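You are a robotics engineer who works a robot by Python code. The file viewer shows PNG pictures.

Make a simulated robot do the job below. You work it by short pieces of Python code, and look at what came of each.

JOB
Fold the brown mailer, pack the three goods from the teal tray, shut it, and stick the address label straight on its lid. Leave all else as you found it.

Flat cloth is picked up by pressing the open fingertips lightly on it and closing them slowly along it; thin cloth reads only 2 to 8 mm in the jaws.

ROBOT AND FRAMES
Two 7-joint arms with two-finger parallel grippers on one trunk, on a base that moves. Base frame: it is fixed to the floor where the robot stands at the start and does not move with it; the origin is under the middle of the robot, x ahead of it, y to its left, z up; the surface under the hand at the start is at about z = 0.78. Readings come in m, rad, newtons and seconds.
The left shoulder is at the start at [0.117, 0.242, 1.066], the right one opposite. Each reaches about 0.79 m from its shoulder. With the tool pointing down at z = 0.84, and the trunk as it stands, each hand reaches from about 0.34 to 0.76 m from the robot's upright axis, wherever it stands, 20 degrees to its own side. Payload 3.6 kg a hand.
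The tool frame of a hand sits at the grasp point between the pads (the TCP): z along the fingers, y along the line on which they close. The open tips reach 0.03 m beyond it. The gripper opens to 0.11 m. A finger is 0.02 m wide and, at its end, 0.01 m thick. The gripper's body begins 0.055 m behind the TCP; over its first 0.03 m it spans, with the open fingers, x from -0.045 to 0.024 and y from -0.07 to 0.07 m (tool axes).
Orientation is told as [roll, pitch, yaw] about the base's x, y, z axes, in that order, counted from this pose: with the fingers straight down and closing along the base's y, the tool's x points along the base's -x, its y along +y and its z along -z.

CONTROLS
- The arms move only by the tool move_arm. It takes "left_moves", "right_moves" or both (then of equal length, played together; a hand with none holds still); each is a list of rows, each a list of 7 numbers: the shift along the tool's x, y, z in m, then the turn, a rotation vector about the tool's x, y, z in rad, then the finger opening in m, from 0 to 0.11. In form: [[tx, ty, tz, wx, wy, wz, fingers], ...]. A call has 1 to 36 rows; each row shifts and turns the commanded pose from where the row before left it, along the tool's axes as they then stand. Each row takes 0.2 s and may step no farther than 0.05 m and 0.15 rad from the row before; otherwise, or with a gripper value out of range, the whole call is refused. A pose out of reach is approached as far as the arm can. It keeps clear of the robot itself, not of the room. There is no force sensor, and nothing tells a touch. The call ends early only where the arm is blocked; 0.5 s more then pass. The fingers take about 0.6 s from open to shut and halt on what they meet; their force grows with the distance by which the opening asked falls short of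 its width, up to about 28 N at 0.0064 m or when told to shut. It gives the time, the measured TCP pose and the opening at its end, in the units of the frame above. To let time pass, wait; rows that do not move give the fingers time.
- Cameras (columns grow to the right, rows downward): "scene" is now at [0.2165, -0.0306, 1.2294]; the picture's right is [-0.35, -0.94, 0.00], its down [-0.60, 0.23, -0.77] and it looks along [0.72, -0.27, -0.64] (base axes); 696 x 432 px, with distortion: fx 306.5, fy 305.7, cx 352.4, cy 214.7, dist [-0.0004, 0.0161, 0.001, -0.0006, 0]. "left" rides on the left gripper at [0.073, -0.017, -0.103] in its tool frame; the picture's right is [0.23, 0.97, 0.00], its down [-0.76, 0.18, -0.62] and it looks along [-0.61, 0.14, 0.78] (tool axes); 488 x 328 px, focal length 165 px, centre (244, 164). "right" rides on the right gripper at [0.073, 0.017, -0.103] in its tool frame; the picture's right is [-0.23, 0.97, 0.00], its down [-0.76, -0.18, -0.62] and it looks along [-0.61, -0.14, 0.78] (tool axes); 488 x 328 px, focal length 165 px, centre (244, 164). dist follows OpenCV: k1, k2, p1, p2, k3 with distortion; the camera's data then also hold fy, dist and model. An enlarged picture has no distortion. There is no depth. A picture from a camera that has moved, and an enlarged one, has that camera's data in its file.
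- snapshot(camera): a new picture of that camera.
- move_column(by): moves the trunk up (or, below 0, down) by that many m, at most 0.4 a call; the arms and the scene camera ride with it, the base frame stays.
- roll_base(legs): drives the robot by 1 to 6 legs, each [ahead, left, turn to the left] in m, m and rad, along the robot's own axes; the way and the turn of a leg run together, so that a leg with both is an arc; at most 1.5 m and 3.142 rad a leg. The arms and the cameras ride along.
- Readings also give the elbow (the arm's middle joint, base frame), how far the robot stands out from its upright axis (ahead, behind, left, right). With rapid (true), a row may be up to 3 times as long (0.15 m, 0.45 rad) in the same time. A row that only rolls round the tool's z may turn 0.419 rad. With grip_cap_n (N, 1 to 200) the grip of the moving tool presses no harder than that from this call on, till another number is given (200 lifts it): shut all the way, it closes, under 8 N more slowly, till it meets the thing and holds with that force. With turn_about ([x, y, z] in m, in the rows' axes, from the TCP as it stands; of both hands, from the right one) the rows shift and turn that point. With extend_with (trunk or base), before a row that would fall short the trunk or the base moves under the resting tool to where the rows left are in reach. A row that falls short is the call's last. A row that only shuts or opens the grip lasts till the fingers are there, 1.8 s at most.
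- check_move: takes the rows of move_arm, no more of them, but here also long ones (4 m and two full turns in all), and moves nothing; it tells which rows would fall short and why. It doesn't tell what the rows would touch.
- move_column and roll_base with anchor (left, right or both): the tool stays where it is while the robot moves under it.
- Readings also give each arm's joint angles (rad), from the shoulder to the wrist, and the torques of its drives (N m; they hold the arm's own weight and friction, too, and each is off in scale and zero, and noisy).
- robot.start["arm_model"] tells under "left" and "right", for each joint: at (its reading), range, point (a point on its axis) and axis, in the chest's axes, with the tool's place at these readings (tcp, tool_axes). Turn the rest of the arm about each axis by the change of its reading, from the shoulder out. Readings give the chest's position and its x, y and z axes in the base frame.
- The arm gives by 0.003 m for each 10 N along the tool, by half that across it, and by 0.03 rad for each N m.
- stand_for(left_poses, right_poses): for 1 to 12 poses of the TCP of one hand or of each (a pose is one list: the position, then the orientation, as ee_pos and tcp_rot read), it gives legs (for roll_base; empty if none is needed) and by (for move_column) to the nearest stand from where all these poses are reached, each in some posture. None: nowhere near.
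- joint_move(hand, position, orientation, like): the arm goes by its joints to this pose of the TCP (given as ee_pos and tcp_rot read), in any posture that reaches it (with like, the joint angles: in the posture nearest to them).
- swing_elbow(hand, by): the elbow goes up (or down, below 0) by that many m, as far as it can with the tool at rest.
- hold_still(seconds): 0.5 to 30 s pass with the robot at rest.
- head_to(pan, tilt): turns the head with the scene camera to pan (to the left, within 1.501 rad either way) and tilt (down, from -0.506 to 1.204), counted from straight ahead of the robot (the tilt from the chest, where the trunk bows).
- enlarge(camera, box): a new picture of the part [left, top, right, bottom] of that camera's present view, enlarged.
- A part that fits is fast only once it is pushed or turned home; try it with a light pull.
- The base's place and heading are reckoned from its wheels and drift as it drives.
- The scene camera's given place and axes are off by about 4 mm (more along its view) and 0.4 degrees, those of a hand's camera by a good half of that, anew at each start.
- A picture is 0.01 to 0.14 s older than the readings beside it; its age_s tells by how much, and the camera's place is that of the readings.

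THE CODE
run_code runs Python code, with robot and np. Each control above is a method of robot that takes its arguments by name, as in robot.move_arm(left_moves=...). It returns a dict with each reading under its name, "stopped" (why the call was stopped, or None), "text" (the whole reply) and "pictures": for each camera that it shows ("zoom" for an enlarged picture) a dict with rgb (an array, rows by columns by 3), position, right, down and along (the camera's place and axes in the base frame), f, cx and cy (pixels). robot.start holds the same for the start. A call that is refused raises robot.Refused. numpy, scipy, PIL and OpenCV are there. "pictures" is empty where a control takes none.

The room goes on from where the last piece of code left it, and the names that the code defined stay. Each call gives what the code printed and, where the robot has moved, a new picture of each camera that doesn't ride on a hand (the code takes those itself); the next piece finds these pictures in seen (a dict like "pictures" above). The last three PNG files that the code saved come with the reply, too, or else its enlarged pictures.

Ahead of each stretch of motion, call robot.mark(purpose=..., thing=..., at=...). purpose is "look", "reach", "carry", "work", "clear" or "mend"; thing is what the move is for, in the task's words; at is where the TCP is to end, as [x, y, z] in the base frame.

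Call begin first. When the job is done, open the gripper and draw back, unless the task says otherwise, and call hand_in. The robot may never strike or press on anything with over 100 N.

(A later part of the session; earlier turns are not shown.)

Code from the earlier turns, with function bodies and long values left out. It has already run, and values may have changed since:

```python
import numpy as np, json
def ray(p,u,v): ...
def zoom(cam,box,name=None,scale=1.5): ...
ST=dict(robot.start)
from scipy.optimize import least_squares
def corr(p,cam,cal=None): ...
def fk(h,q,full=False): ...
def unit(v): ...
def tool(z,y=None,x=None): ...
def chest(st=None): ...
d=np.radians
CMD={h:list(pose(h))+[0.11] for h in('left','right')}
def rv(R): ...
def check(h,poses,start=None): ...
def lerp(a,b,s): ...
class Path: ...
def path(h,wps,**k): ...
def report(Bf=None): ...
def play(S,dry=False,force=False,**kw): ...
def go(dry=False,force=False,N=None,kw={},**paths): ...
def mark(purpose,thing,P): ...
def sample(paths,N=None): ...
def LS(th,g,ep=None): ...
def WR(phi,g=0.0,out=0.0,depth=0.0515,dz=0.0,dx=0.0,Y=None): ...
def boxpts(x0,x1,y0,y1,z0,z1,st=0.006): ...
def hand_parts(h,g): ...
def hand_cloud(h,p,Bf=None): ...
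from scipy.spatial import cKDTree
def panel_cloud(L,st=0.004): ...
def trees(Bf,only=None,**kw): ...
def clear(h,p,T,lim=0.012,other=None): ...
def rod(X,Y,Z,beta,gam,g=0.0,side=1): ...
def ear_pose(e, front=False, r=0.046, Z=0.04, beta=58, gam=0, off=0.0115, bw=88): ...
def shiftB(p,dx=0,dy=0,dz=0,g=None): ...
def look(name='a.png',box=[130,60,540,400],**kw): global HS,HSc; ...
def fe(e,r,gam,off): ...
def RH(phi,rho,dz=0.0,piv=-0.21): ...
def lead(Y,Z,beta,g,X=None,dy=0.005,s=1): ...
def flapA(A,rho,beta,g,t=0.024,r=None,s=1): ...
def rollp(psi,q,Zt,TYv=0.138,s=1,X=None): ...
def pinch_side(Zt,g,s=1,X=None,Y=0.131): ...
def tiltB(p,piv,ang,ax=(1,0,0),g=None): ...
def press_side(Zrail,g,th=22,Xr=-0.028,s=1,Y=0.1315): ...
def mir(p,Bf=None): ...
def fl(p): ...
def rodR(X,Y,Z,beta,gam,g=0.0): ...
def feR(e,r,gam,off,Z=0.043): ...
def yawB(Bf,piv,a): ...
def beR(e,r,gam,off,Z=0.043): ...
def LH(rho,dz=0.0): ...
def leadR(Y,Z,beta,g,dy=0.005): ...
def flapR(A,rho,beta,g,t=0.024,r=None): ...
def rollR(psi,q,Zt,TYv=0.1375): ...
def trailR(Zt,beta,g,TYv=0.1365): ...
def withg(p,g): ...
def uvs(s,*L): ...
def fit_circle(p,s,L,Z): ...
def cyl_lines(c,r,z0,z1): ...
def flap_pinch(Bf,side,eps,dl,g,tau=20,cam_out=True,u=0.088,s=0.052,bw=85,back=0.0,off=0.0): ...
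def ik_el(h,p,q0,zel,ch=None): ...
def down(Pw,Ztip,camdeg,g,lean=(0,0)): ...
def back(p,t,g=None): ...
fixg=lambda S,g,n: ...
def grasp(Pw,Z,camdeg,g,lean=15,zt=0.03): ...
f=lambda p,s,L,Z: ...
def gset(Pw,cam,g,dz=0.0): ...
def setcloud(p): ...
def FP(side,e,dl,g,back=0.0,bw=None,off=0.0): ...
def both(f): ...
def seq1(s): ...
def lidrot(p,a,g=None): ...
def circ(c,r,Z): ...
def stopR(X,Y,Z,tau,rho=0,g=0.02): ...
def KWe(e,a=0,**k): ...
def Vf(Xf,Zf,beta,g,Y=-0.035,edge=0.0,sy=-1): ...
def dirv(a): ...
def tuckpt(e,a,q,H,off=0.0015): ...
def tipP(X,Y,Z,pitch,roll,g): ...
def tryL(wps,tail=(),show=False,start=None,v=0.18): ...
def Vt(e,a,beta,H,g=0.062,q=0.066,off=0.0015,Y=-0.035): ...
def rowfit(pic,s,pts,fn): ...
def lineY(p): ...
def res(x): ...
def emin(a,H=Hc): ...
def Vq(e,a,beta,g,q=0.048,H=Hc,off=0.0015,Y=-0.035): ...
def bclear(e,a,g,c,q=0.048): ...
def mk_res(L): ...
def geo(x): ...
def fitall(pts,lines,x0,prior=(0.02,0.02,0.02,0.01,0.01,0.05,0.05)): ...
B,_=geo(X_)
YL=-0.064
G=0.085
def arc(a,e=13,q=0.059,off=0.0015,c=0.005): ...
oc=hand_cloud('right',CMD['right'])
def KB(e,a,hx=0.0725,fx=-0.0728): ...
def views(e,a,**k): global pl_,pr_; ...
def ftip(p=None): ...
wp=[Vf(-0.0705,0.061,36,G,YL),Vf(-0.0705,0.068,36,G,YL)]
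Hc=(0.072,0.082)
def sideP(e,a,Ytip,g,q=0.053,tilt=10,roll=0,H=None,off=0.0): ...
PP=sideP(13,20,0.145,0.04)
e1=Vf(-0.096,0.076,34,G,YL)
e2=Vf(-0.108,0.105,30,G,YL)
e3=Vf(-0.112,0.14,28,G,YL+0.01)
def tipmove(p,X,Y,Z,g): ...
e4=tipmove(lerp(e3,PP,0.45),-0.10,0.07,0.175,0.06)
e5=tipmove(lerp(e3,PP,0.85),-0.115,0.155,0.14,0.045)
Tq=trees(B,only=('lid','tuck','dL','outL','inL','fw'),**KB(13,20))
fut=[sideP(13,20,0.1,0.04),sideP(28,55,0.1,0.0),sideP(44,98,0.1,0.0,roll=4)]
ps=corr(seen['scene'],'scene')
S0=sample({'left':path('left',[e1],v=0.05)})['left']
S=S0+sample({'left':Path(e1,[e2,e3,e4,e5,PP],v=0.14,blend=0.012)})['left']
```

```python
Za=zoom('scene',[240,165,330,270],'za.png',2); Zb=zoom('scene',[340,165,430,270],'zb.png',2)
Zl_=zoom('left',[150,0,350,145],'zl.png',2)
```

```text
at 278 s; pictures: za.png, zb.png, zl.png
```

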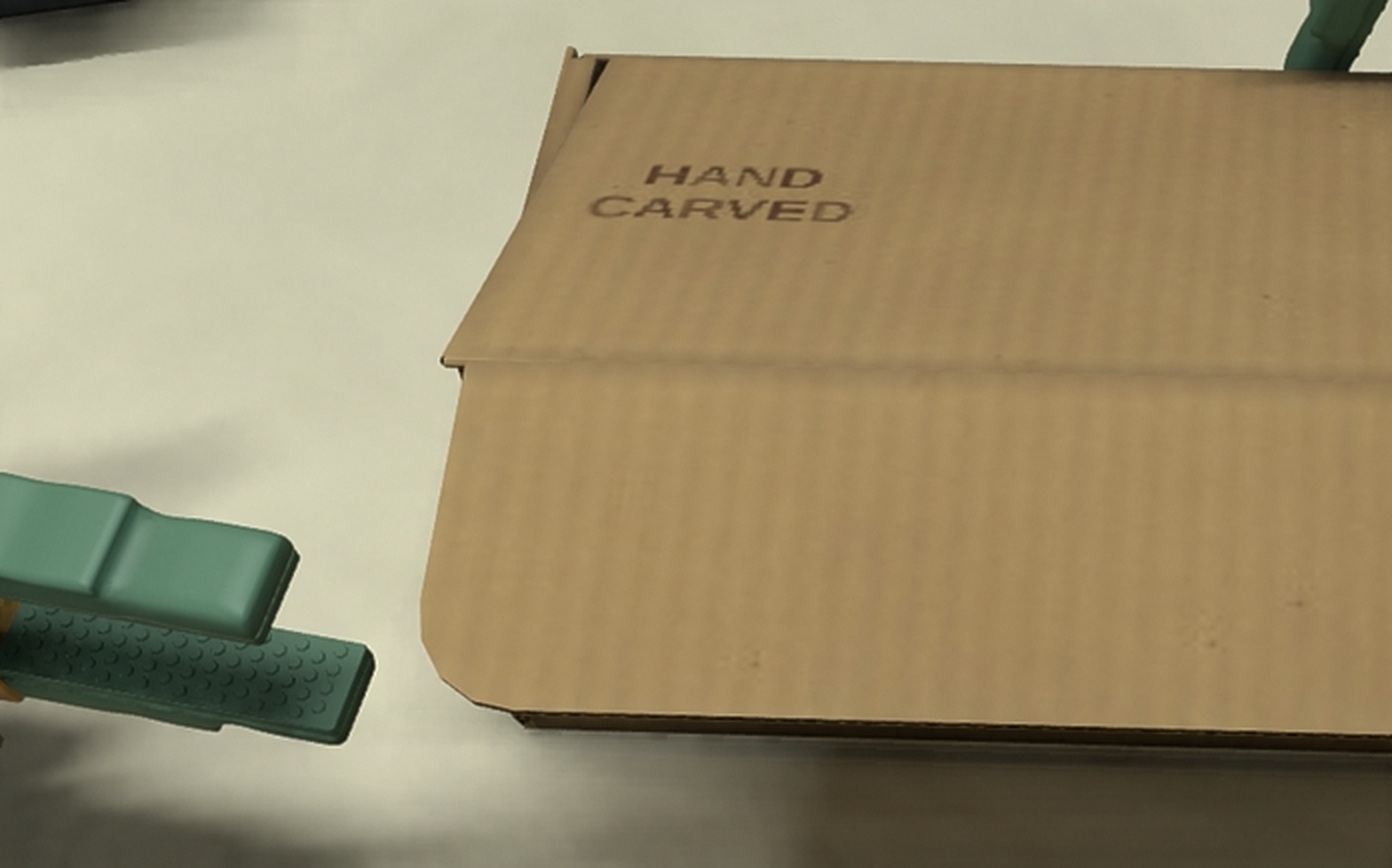

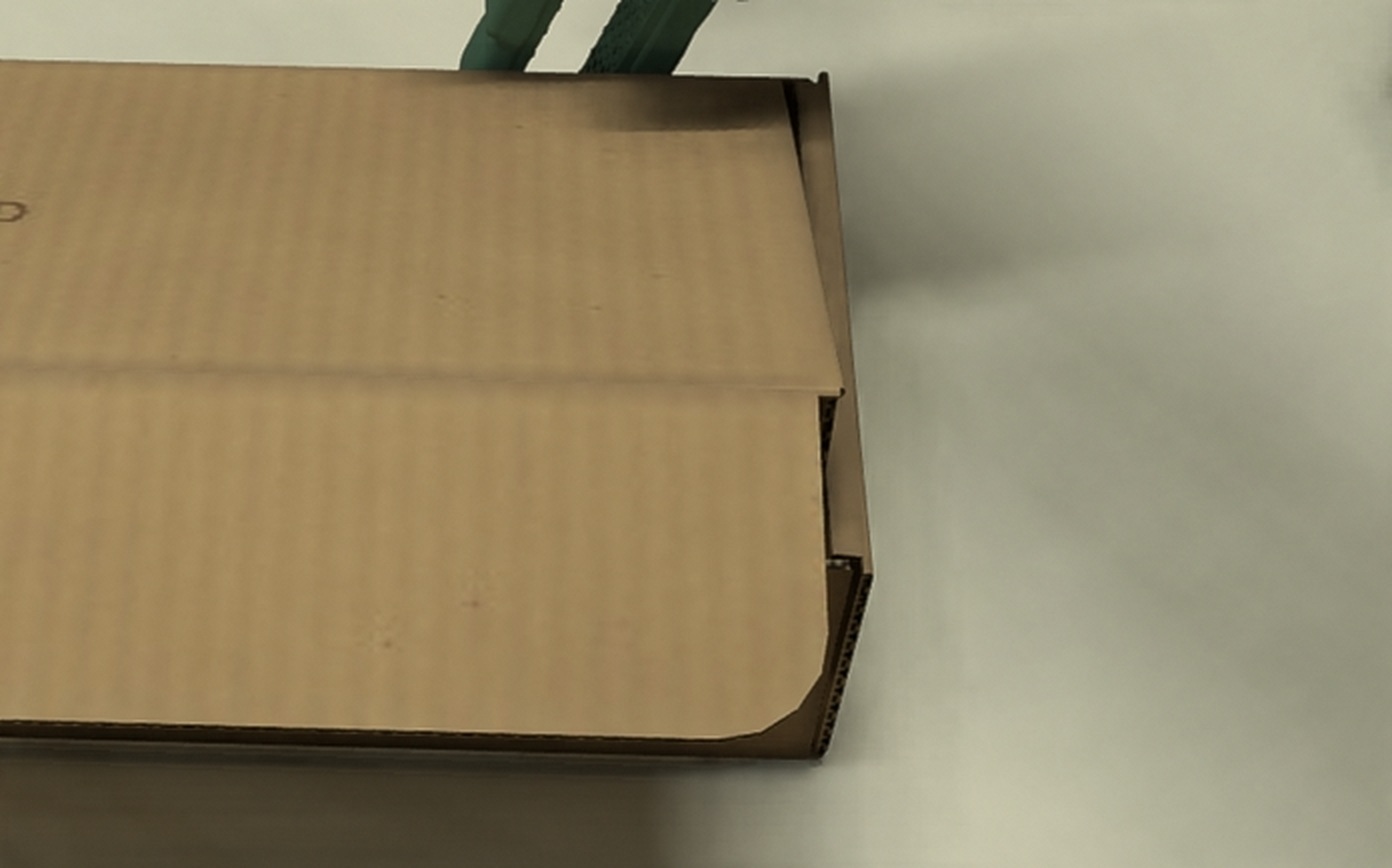

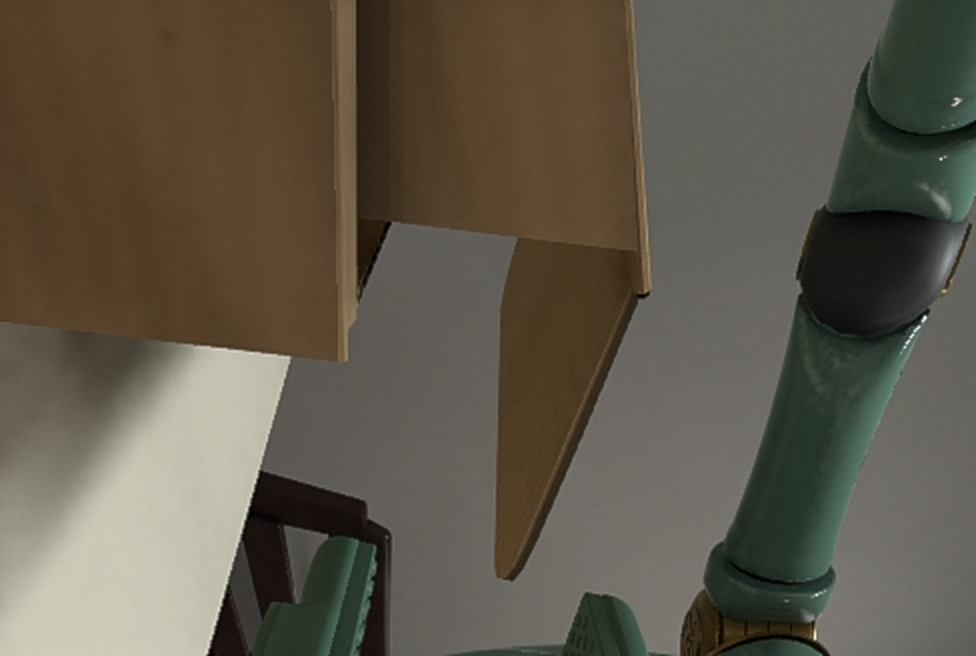

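```python
ca,cb=corr(Za,'scene'),corr(Zb,'scene'); cz=corr(Zl_,'left')
pts=[(ca,2,'C',0.125,441,358),(cb,2,'C',-0.125,843,390),(cb,2,'SF',-0.137,872,574),(cb,2,'SB',-0.137,828,73),(ca,2,'SB',0.137,567,47),(cb,2,'BF',-0.137,823,758),(ca,2,'BF',0.137,524,728)]
lines=[(ca,2,'T',[(530,710),(1380,732)]),(cb,2,'T',[(720,737)]),(cb,2,'H',[(700,76),(100,62)]),(cb,2,'FI',[(838,559)]),(ca,2,'BW',[(600,730),(1300,751)])]
X_=fitall(pts,lines,np.array([0,0,0,20,38,72,-73.]))
F_,P_=geo(X_)
def onY(p,s,u,v,Y,F=None):
    F=F or B; o,dr=ray(p,(u+.5)/s-.5,(v+.5)/s-.5); o=F.inv(o); dr=F.R.T@dr; return (o+dr*(Y-o[1])/dr[1])[[0,2]]
for nm,pc in(('corr',cz),('raw',Zl_)):
    Cc=onY(pc,2,643,296,0.125,F_); Lb=onY(pc,2,630,0,0.125,F_); f1=onY(pc,2,633,250,0.125,F_); f2=onY(pc,2,395,222,0.125,F_)
    tk=onY(pc,2,545,520,0.12,F_); tk0=onY(pc,2,635,300,0.12,F_); sf=onY(pc,2,346,361,0.137,F_)
    u_=unit(np.r_[Cc-Lb,0])[:2]; n_=np.array([-u_[1],u_[0]])
    print(nm,'C',np.round(Cc*1000,1),'e',round(180-np.degrees(np.arctan2(u_[1],u_[0])),1),'tuck dir',round(np.degrees(np.arctan2(*(tk-tk0)[::-1]))%360,1),'wall corner',np.round(sf*1000,1),
      'flap edge (u-C,s)',[np.round([(p-Cc)@u_*1000,(p-Cc)@n_*1000],1).tolist() for p in(f1,f2)])
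print('model C',np.round(P_['C']*1000,1))
```

```text
{'dx': 0.5, 'dy': -0.2, 'yaw': -0.6, 'e': 19.9, 'a': 29.3, 'hx': 71.3, 'fx': -71.9} [-0.0, 0.0, 0.4, -0.0, 0.1, -0.3, -0.0, -1.3, 0.2, -1.2, 0.2, 0.7, -0.8, 0.3, 0.2, -0.1, -0.1, 0.0, 0.1, -0.0, -0.7, -0.5]
corr C [-66.9 129.7] e 18.3 tuck dir 190.2 wall corner [-78.5  81.1] flap edge (u-C,s) [[-7.1, 1.3], [-19.0, 38.2]]
raw C [-63.6 132.5] e 18.3 tuck dir 190.2 wall corner [-74.7  84.9] flap edge (u-C,s) [[-7.0, 1.2], [-18.6, 37.3]]
model C [-65. 133.]
at 278 s; pictures: none, as the robot has not moved
```

```python
B=F_; Hc=(0.0713,0.082); oc=hand_cloud('right',CMD['right'])
def bias(p,k=1): return shiftB(p,0.0012*k,0,0.001*k)
G0=bias(sideP(19.9,29.3,0.099,0.024,q=0.054))
G1=bias(sideP(19.9,29.3,0.128,0.036,q=0.054))
bendP=[bias(sideP(e,a,0.099,0.0,q=0.054,roll=ro,H=(hx,0.082))) for e,a,ro,hx in [(26,40,1,0.0718),(33,56,2.5,0.0725),(39,74,3.5,0.0733),(43,90,4,0.0738),(44,99,4,0.074)]]
print(check('left',[G1,G0]+bendP))
for p,(e,a) in zip([G0]+bendP,[(19.9,29.3),(26,40),(33,56),(39,74),(43,90),(44,99)]):
    print(clear('left',withg(p,0.003),trees(B,only=('lid','dL','outL','inL','fw'),**KB(e,a)),0.02))
mark('reach','tuck flap of the mailer',G0[0])
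S=sample({'left':path('left',[G1,G0],v=0.08,blend=0.01)})['left']
r=play({'left':S+[S[-1],withg(S[-1],0.0)]}); report(B)
views(19.9,29.3,hx=0.0713,fx=-0.0719)
```

```text
every row is in reach
zmin body 50 | 
zmin body 58 | 
zmin body 64 | 
zmin body 69 | f--dL 16
zmin body 74 | f--dL 5
zmin body 77 | f+-dL 15, f--dL 3
7 rows, t= 280.1
left tcp [ 37.9 141.8 125.7] err mm [-1.7 -0.5  1.5] mrad [ 3. -6.  8.] g 0.0019 q [ 0.42  0.47 -0.2   1.51  2.7  -1.99 -2.54] elb [-0.16  0.4   0.12]
right tcp [ 183.1 -101.1   85.7] err mm [-1.8  1.4 -2.5] mrad [3. 1. 0.] g 0.0198 q [ 1.66  0.13 -1.97  0.83 -1.34  1.21  0.19] elb [-0.09 -0.26  0.35]
left tcp [-115.9  127.6  125.7] err mm [-1.5 -0.9  1.5] mrad [ 4. -5.  8.] g 0.0019 q [ 0.42  0.47 -0.2   1.51  2.7  -1.99 -2.54] elb [-0.37  0.33  0.12]
right tcp [ 83.5 -73.4  85.7] err mm [-2.1  0.9 -2.5] mrad [3. 2. 0.] g 0.0198 q [ 1.66  0.13 -1.97  0.83 -1.34  1.21  0.19] elb [-0.14 -0.29  0.35]
at 280 s; pictures: scene, a.png, l.png, r.png
```

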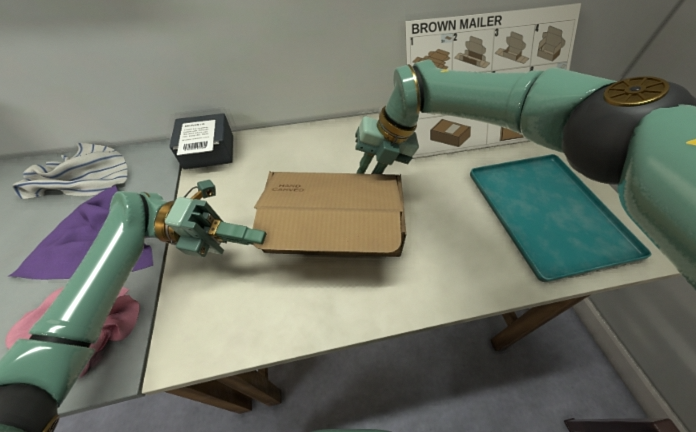

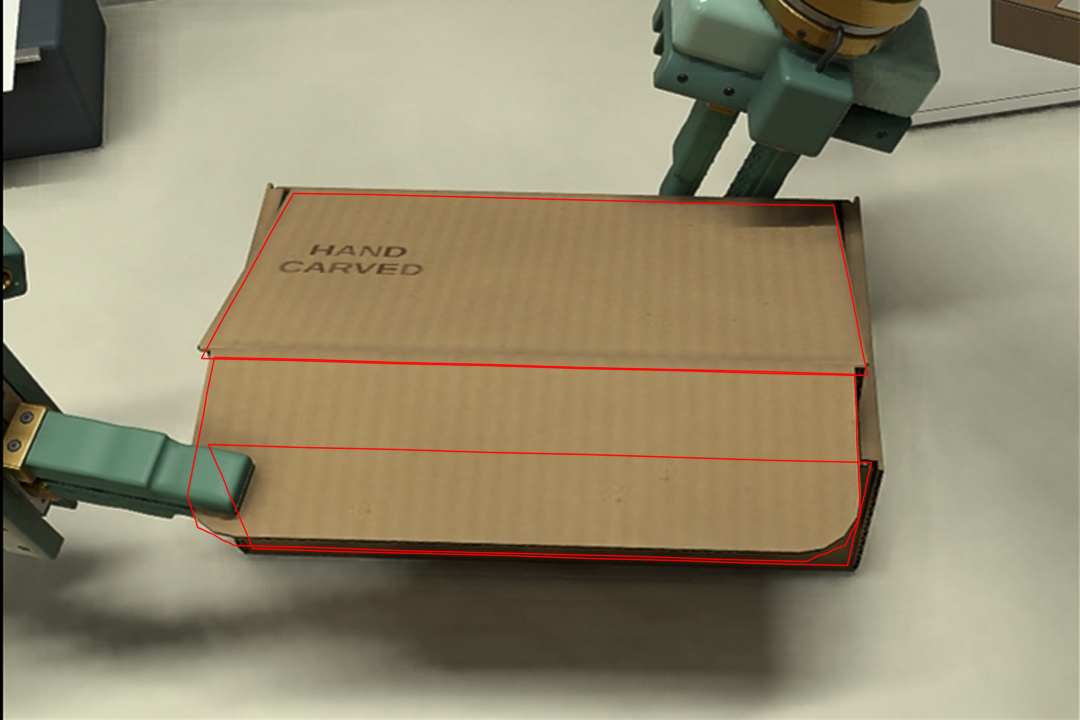

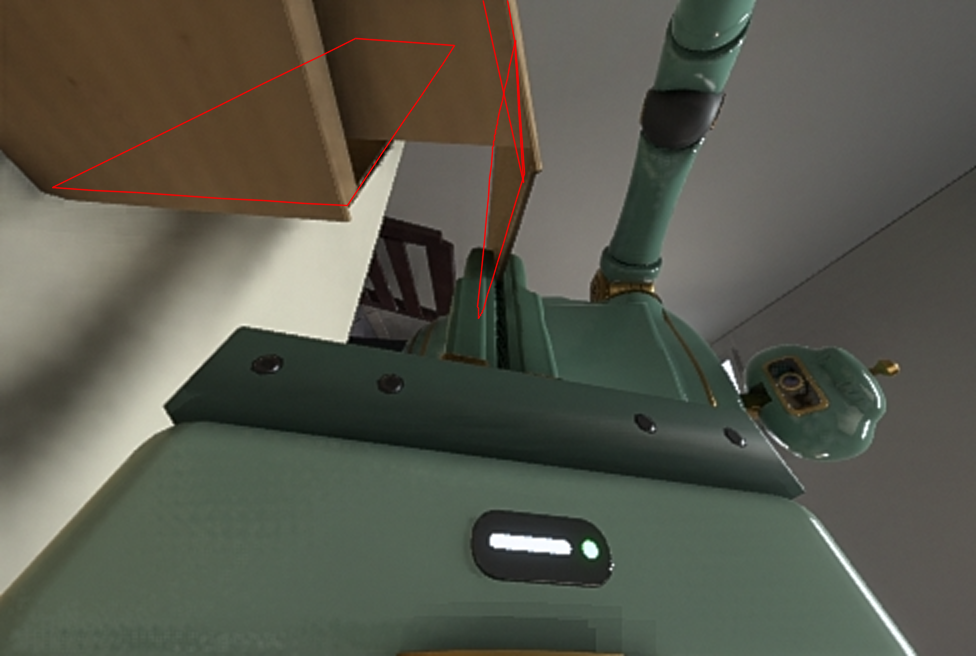

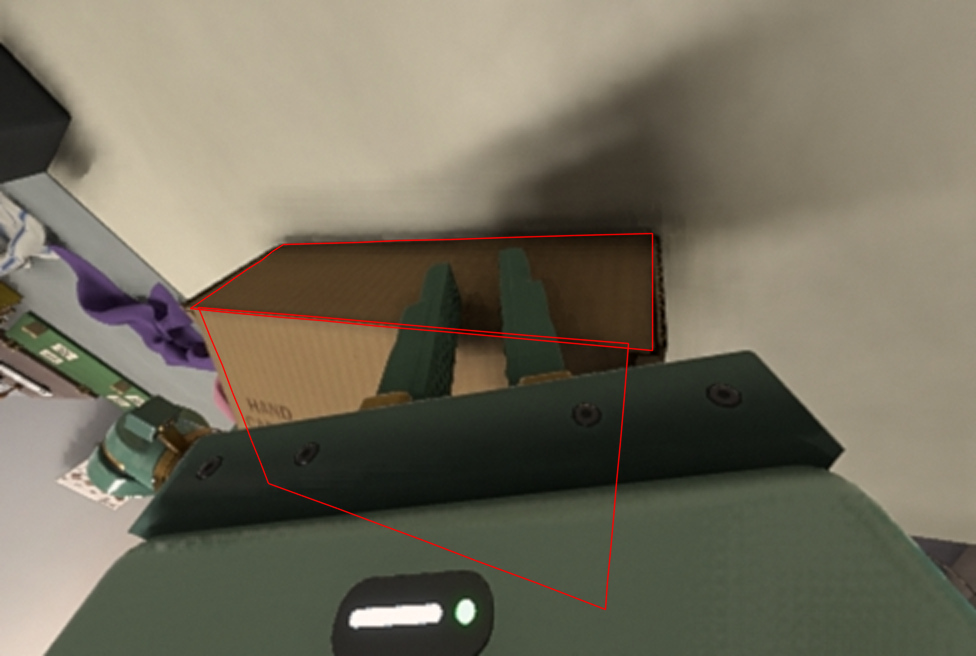

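```python
pc,Rc=chest()
def elbow_for(h,p,q0,fix):
    q0=np.array(q0,float); idx=[i for i in range(7) if i not in fix]
    def res(x):
        q=q0.copy(); q[idx]=x
        for i,v in fix.items(): q[i]=v
        o=fk(h,q,True); return np.r_[(Rc@o[0]+pc-p[0])*5,rv(p[1].T@Rc@o[1])]
    s=least_squares(res,q0[idx]); q=q0.copy(); q[idx]=s.x
    for i,v in fix.items(): q[i]=v
    return q,B.inv(Rc@fk(h,q,True)[2][3]+pc),np.linalg.norm(s.fun)
q=np.array(ST['left_joint angles'])
for p in [G0,bendP[1],bendP[-1]]:
    for q5 in (2.86,2.7,2.55,2.4):
        qq,el,er=elbow_for('left',p,q,{4:q5}); print(np.round(qq,2),np.round(el,3),round(er,4))
    print()
```

```text
[ 0.55  0.71 -0.57  1.49  2.86 -1.69 -2.85] [-0.359  0.389  0.169] 0.0
[ 0.42  0.39 -0.11  1.49  2.7  -2.12 -2.44] [-0.371  0.314  0.116] 0.0
[ 0.37  0.3   0.01  1.58  2.55 -2.13 -2.37] [-0.382  0.289  0.103] 0.104
[ 0.32  0.26  0.04  1.67  2.4  -2.05 -2.37] [-0.394  0.278  0.096] 0.2142

[ 0.66  0.75 -0.66  1.49  2.86 -1.62 -3.12] [-0.341  0.398  0.188] 0.0
[ 0.52  0.53 -0.28  1.49  2.7  -1.91 -2.83] [-0.353  0.348  0.142] 0.0
[ 0.45  0.31 -0.    1.56  2.55 -2.15 -2.58] [-0.36   0.292  0.112] 0.0745
[ 0.4   0.27  0.03  1.65  2.4  -2.07 -2.58] [-0.371  0.281  0.104] 0.1842

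[ 0.83  0.78 -0.84  1.41  2.86 -1.49 -3.78] [-0.314  0.403  0.214] 0.0
[ 0.68  0.65 -0.54  1.41  2.7  -1.66 -3.59] [-0.325  0.376  0.179] 0.0
[ 0.58  0.42 -0.18  1.41  2.55 -1.99 -3.31] [-0.329  0.321  0.139] 0.0
[ 0.54  0.22  0.07  1.49  2.4  -2.21 -3.12] [-0.333  0.268  0.116] 0.0832
at 280 s; pictures: none, as the robot has not moved
```

```python
for p in [bendP[2],bendP[-1]]:
    qq=np.array(ST['left_joint angles'])
    for q3 in (-0.2,0.0,0.2,0.4,0.6):
        qq,el,er=elbow_for('left',p,qq,{2:q3}); print(np.round(qq,2),np.round(el,3),round(er,4))
    print()
```

```text
[ 0.54  0.46 -0.2   1.46  2.63 -1.99 -2.96] [-0.342  0.33   0.137] 0.0
[ 0.52  0.29  0.    1.46  2.61 -2.25 -2.76] [-0.339  0.289  0.12 ] 0.0
[ 0.54  0.13  0.2   1.46  2.68 -2.6  -2.47] [-0.33   0.243  0.112] 0.0
[ 0.55 -0.04  0.4   1.5   3.01 -3.14 -1.97] [-0.325  0.199  0.111] 0.0662
[ 0.56 -0.19  0.6   1.54  2.86 -3.14 -2.04] [-0.327  0.156  0.112] 0.2594

[ 0.59  0.44 -0.2   1.41  2.56 -1.97 -3.33] [-0.329  0.325  0.141] 0.0
[ 0.57  0.28  0.    1.41  2.52 -2.21 -3.15] [-0.326  0.286  0.125] 0.0
[ 0.59  0.12  0.2   1.41  2.56 -2.53 -2.91] [-0.317  0.242  0.119] 0.0
[ 0.62 -0.03  0.4   1.42  2.92 -3.14 -2.37] [-0.306  0.2    0.121] 0.0244
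[ 0.63 -0.18  0.6   1.46  2.76 -3.14 -2.45] [-0.307  0.16   0.123] 0.2044
at 280 s; pictures: none, as the robot has not moved
```

```python
mark('work','tuck flap of the mailer',bendP[-1][0])
r=go(left=path('left',bendP,v=0.04,w=0.35,blend=0.003)); report(B)
views(44,99,hx=0.0725,fx=-0.0725)
```

```text
14 rows, t= 283.2
left tcp [ 92.3 128.4 142.9] err mm [-1.2 -0.6  0.3] mrad [  7.   0. -11.] g 0.0026 q [ 0.57  0.2   0.1   1.43  2.54 -2.38 -3.02] elb [-0.13  0.32  0.12]
right tcp [ 185.5 -101.5   86.4] err mm [ 0.5  0.9 -1.8] mrad [ 3. -1. -2.] g 0.0197 q [ 1.67  0.13 -1.97  0.83 -1.34  1.2   0.19] elb [-0.09 -0.26  0.35]
left tcp [-59.8 127.6 142.9] err mm [-1.  -0.9  0.3] mrad [  7.   2. -11.] g 0.0026 q [ 0.57  0.2   0.1   1.43  2.54 -2.38 -3.02] elb [-0.32  0.26  0.12]
right tcp [ 85.8 -73.2  86.4] err mm [ 0.3  1.  -1.8] mrad [ 3.  0. -2.] g 0.0197 q [ 1.67  0.13 -1.97  0.83 -1.34  1.2   0.19] elb [-0.14 -0.29  0.35]
at 283 s; pictures: scene, a.png, l.png, r.png
```

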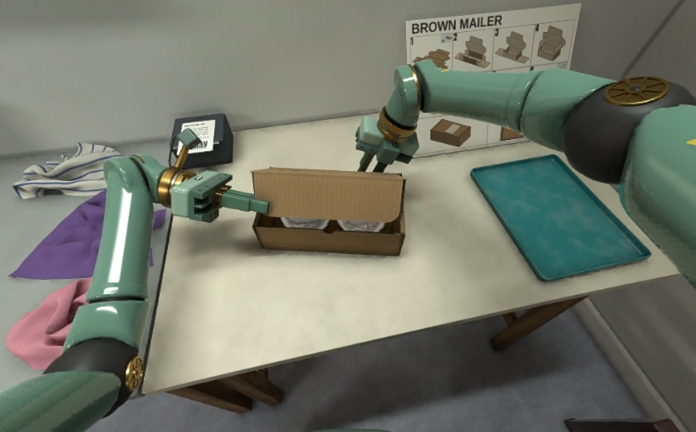

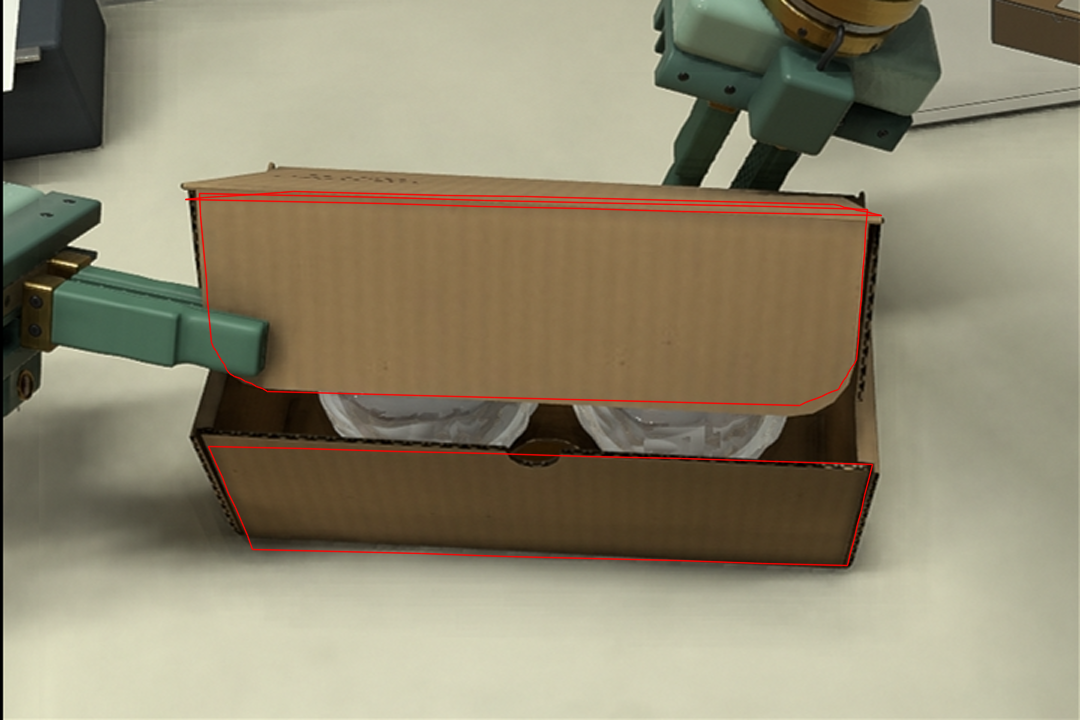

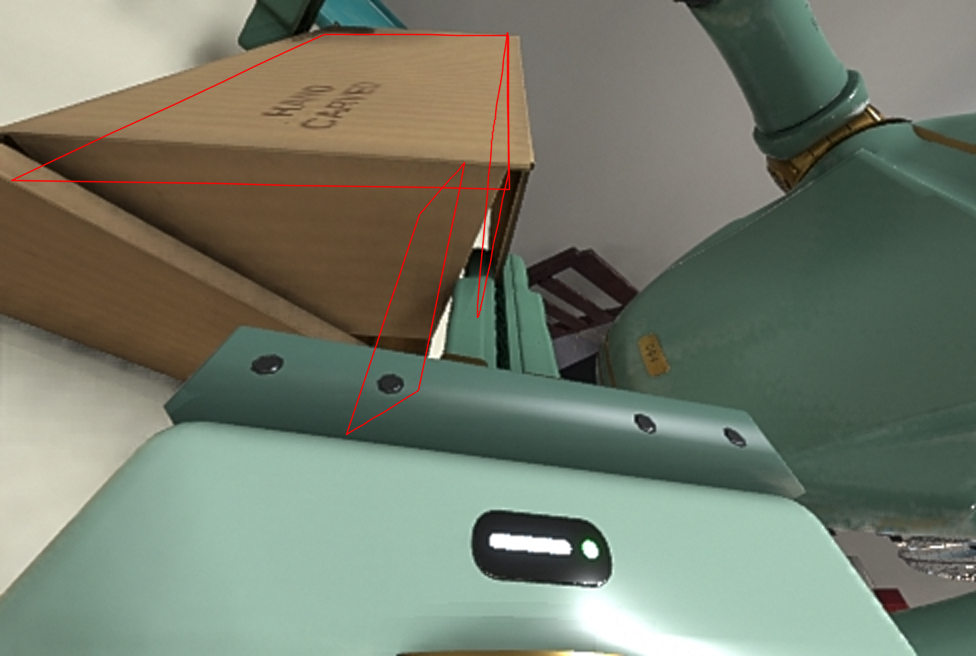

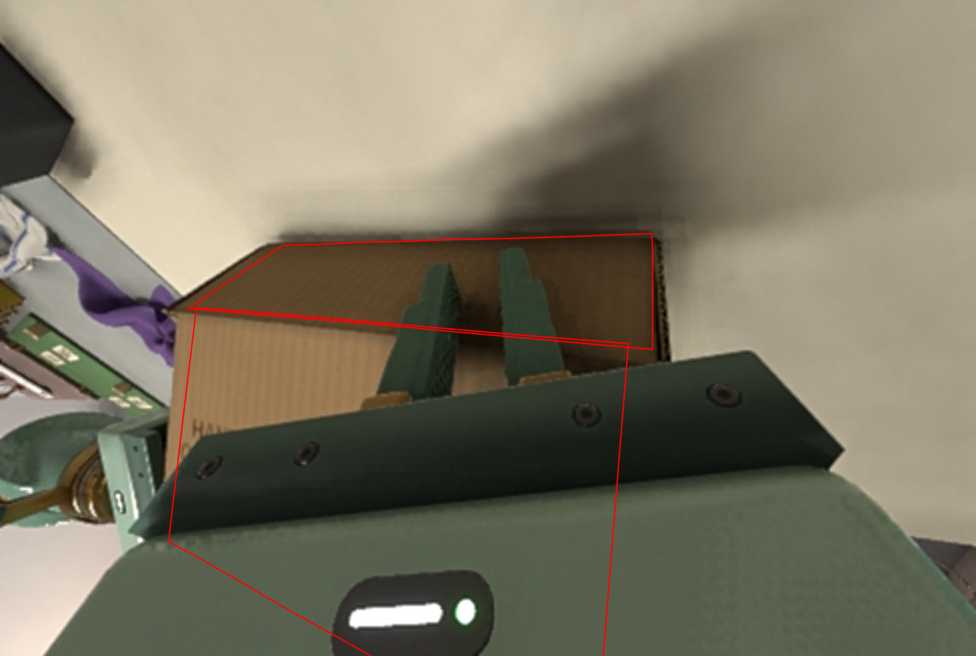

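```python
Za=zoom('scene',[240,160,330,265],'za.png',2); Zb=zoom('scene',[340,160,430,265],'zb.png',2)
Zl_=zoom('left',[130,60,320,190],'zl.png',2)
```

```text
at 283 s; pictures: za.png, zb.png, zl.png
```

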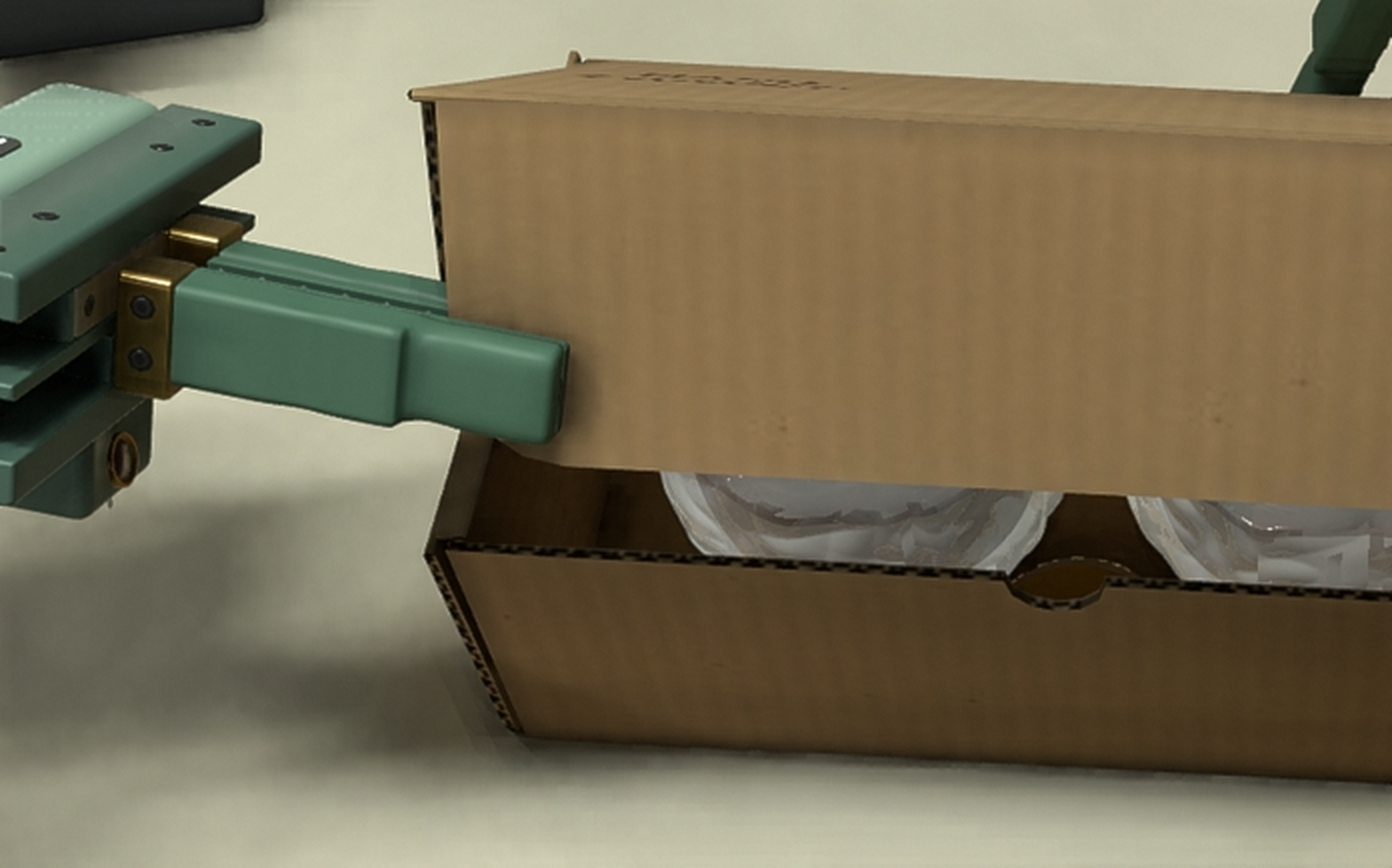

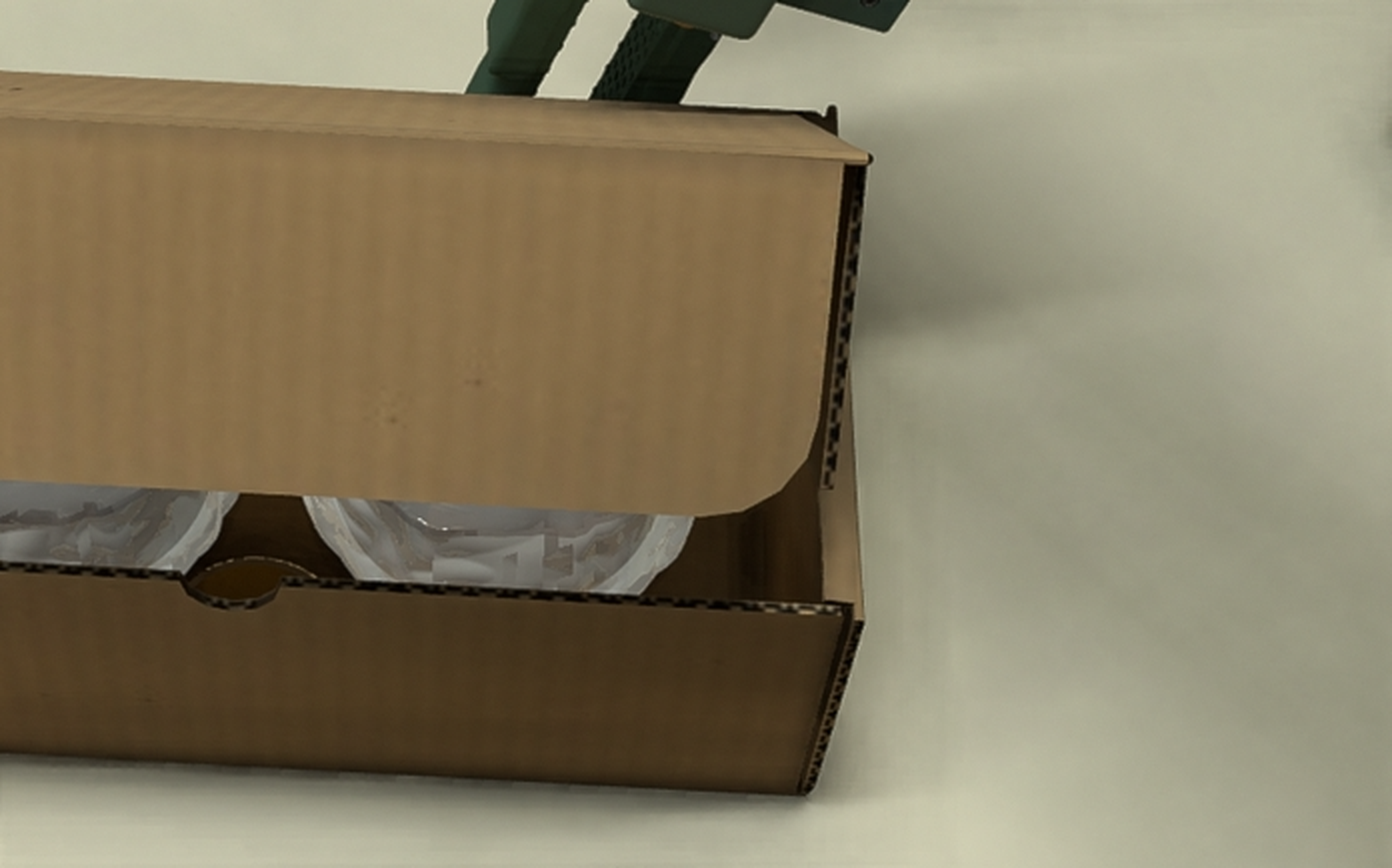

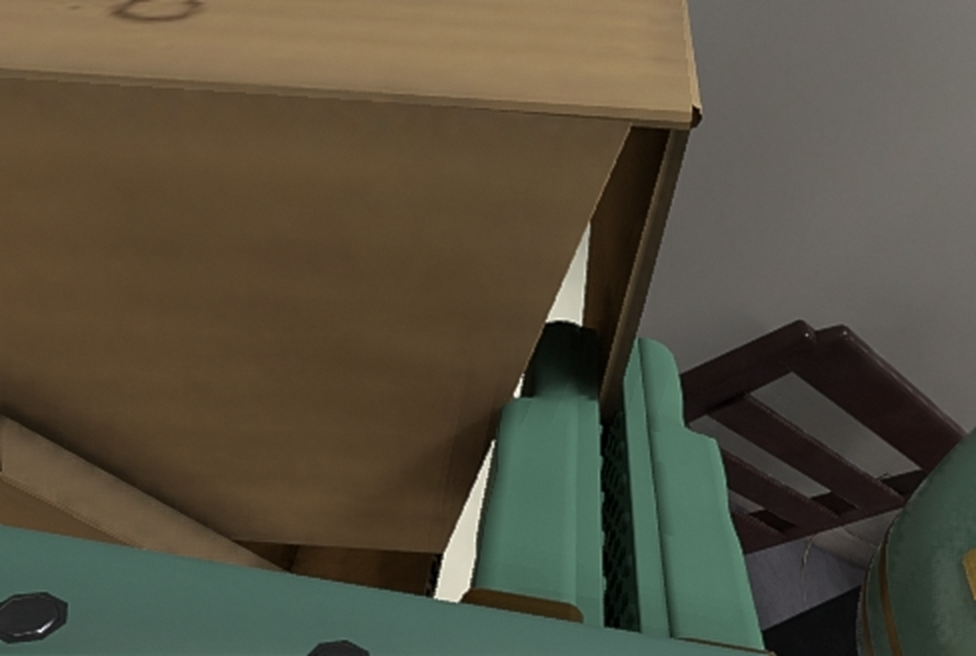

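```python
for nm,pc in(('raw',Zl_),):
    a1=onY(pc,2,0,68,0.125); a2=onY(pc,2,690,108,0.125); t1=onY(pc,2,681,131,0.12); t2=onY(pc,2,612,398,0.12)
    e_=180-np.degrees(np.arctan2(*(a2-a1)[::-1])); td=np.degrees(np.arctan2(*(t2-t1)[::-1]))%360; print('e',e_,'a',td-180+e_,'C',a2)
Hr=(0.0735,0.082)
rb=[bias(sideP(44,a,0.099,0.0,q=0.054,roll=ro,H=Hr)) for a,ro in((88,2),(76,0.5),(67,0))]
S1=sample({'left':path('left',rb,v=0.05,w=0.5,blend=0.003)})['left']
S1[-1]=withg(S1[-1],0.032)
o0=S1[-1]; o1=back(o0,0.04)
G=0.07; YL=-0.058; Hc=(0.0725,0.082)
HV=Vq(44,45,12,G,q=0.057,H=Hc,off=0.008,Y=YL)
o2=tipmove(lerp(o1,HV,0.25),-0.085,0.15,0.205,0.04)
o3=tipmove(lerp(o1,HV,0.7),-0.07,0.05,0.225,0.055)
S2=sample({'left':Path(o0,[o1,o2,o3,HV],v=0.16,blend=0.012)})['left']
for a in (50,70):
    Tq=trees(B,only=('lid','tuck','dL','outL'),**KB(45,a))
    print(a,[clear('left',p,Tq,0.015,oc).split('|')[1] for p in S2])
fut=[Vq(43,a,15,G,q=0.057,H=Hc,Y=YL) for a in (60,80,108)]+[Vq(27,108,30,G,q=0.057,H=Hc,Y=YL)]
print(len(S1),len(S2),check('left',S1+S2+fut))
for p in [HV]+fut: print(np.round(B.inv(p[0])*1000), min((round(cKDTree(v).query(w)[0].min()*1000),k,j) for k,v in oc.items() for j,w in hand_cloud('left',p).items()))
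```

```text
e 41.7070315160706 a 97.49988638914871 C [-0.03151196  0.19005638]
50 [' f+-tuck 1, f--dL 14', ' ', ' ', ' ', ' ', ' ', ' ', ' f--tuck 15', ' f--tuck 7', ' f--tuck 7', ' f--tuck 10', ' f--tuck 14', ' ', ' ', ' ', ' ', ' f--tuck 15', ' f--tuck 13', ' f--tuck 11', ' f--tuck 11']
70 [' f--tuck 13, f--dL 14', ' ', ' ', ' ', ' ', ' ', ' ', ' ', ' ', ' ', ' ', ' ', ' ', ' ', ' ', ' ', ' ', ' ', ' ', ' ']
8 20 every row is in reach
[-61. -58. 227.] (38, 'box', 'f+')
[-63. -58. 204.] (36, 'box', 'f+')
[-54. -58. 186.] (23, 'box', 'body')
[-33. -58. 168.] (4, 'box', 'body')
[-52. -58. 135.] (38, 'box', 'body')
at 283 s; pictures: scene
```

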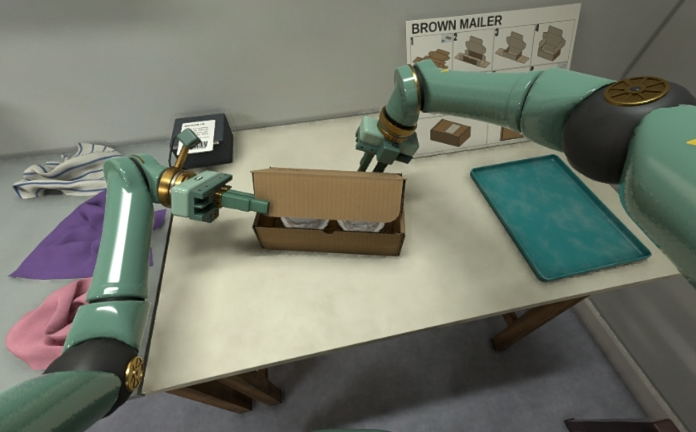

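```python
mark('clear','tuck flap of the mailer',o1[0])
S=S1+sample({'left':Path(o0,[o1],v=0.1)})['left']
r=play({'left':S}); report(B)
views(44,60)
```

```text
12 rows, t= 285.9
left tcp [ 89.9 170.8 167.1] err mm [-1.9  0.8  0.1] mrad [ 2. -7.  6.] g 0.0315 q [ 0.58  0.44 -0.07  1.39  2.78 -2.23 -2.52] elb [-0.12  0.39  0.14]
right tcp [ 184.8 -100.7   85.2] err mm [-0.1  1.7 -3. ] mrad [3. 1. 0.] g 0.0198 q [ 1.67  0.13 -1.97  0.83 -1.34  1.21  0.19] elb [-0.09 -0.26  0.35]
left tcp [-72.3 168.2 167.1] err mm [-2.   0.3  0.1] mrad [ 4. -7.  6.] g 0.0315 q [ 0.58  0.44 -0.07  1.39  2.78 -2.23 -2.52] elb [-0.33  0.33  0.14]
right tcp [ 85.  -72.6  85.2] err mm [-0.6  1.7 -3. ] mrad [3. 2. 0.] g 0.0198 q [ 1.67  0.13 -1.97  0.83 -1.34  1.21  0.19] elb [-0.14 -0.29  0.35]
at 286 s; pictures: scene, a.png, l.png, r.png
```

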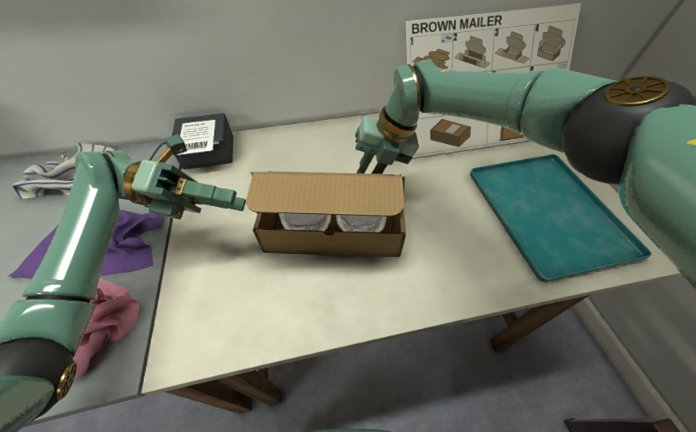

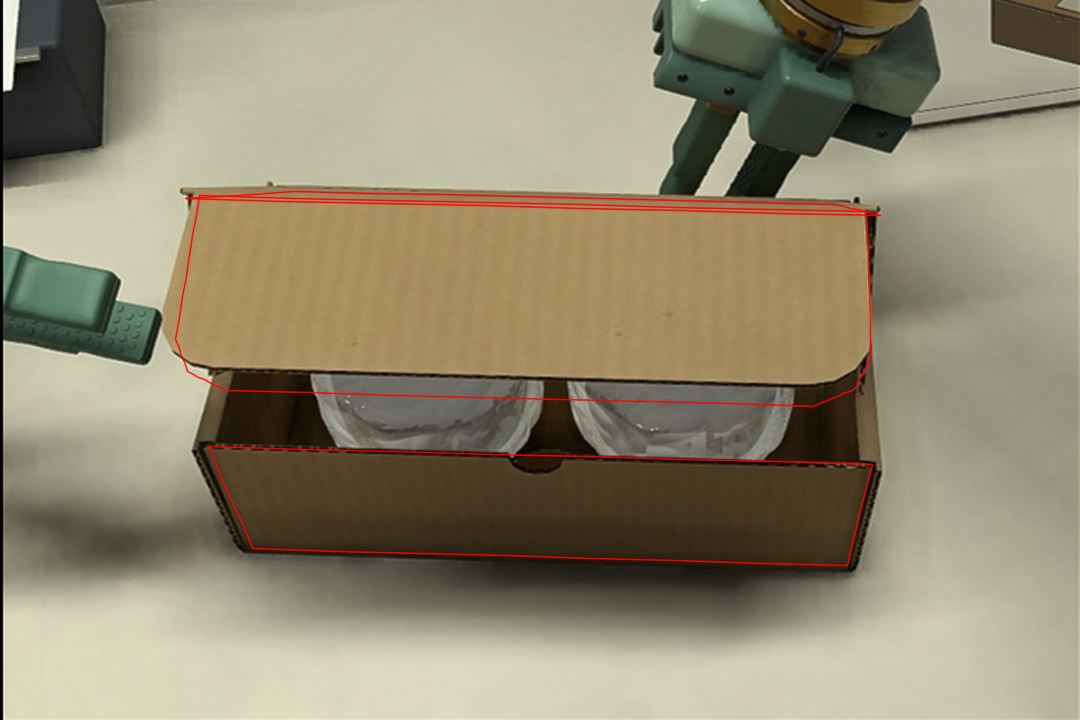

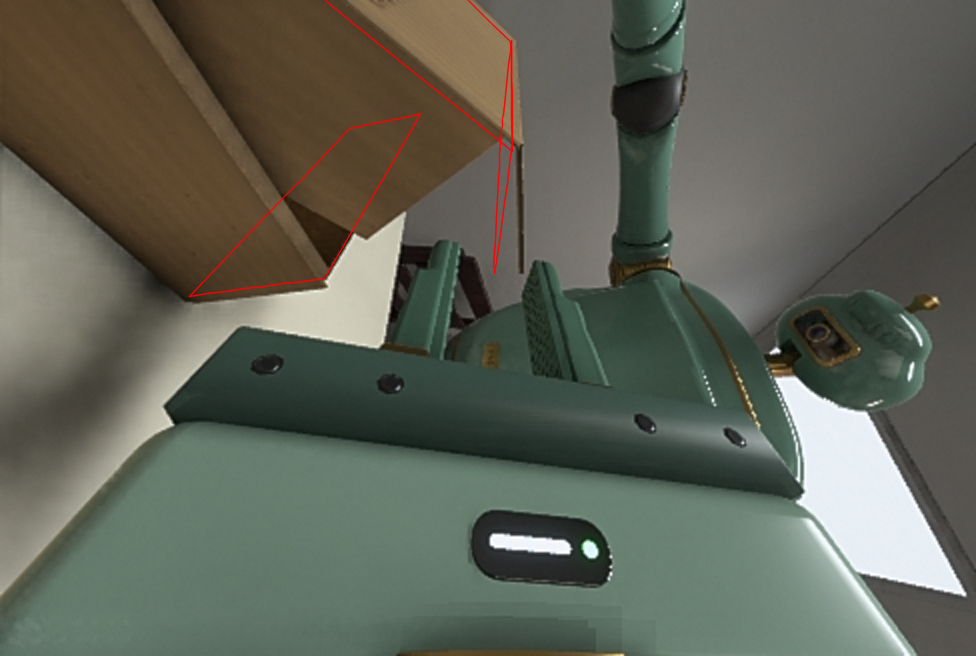

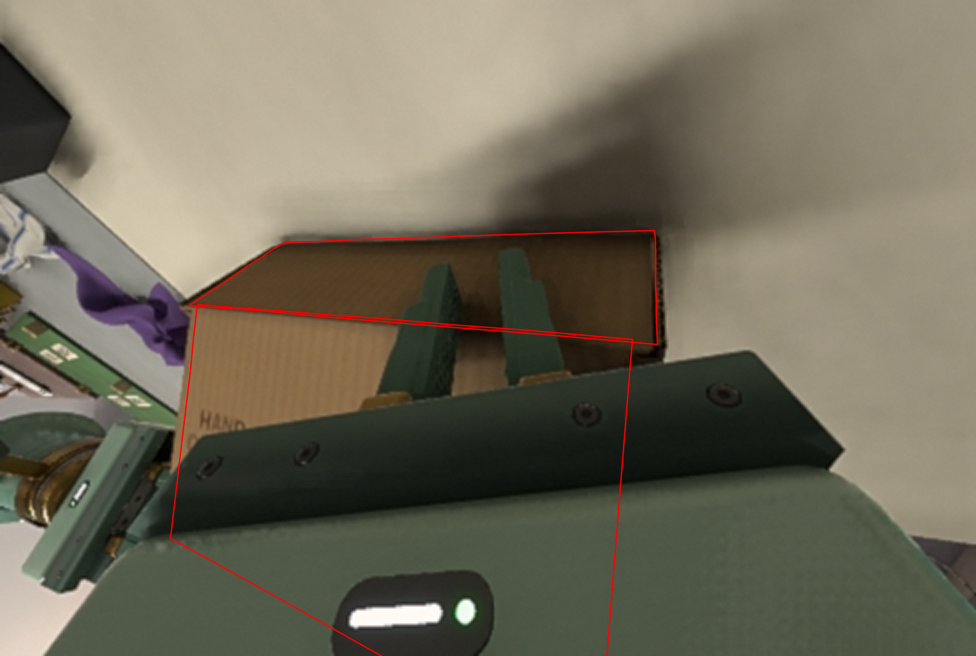

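```python
Za=zoom('scene',[235,160,325,265],'za.png',2); Zb=zoom('scene',[340,160,430,265],'zb.png',2)
```

```text
at 286 s; pictures: za.png, zb.png
```

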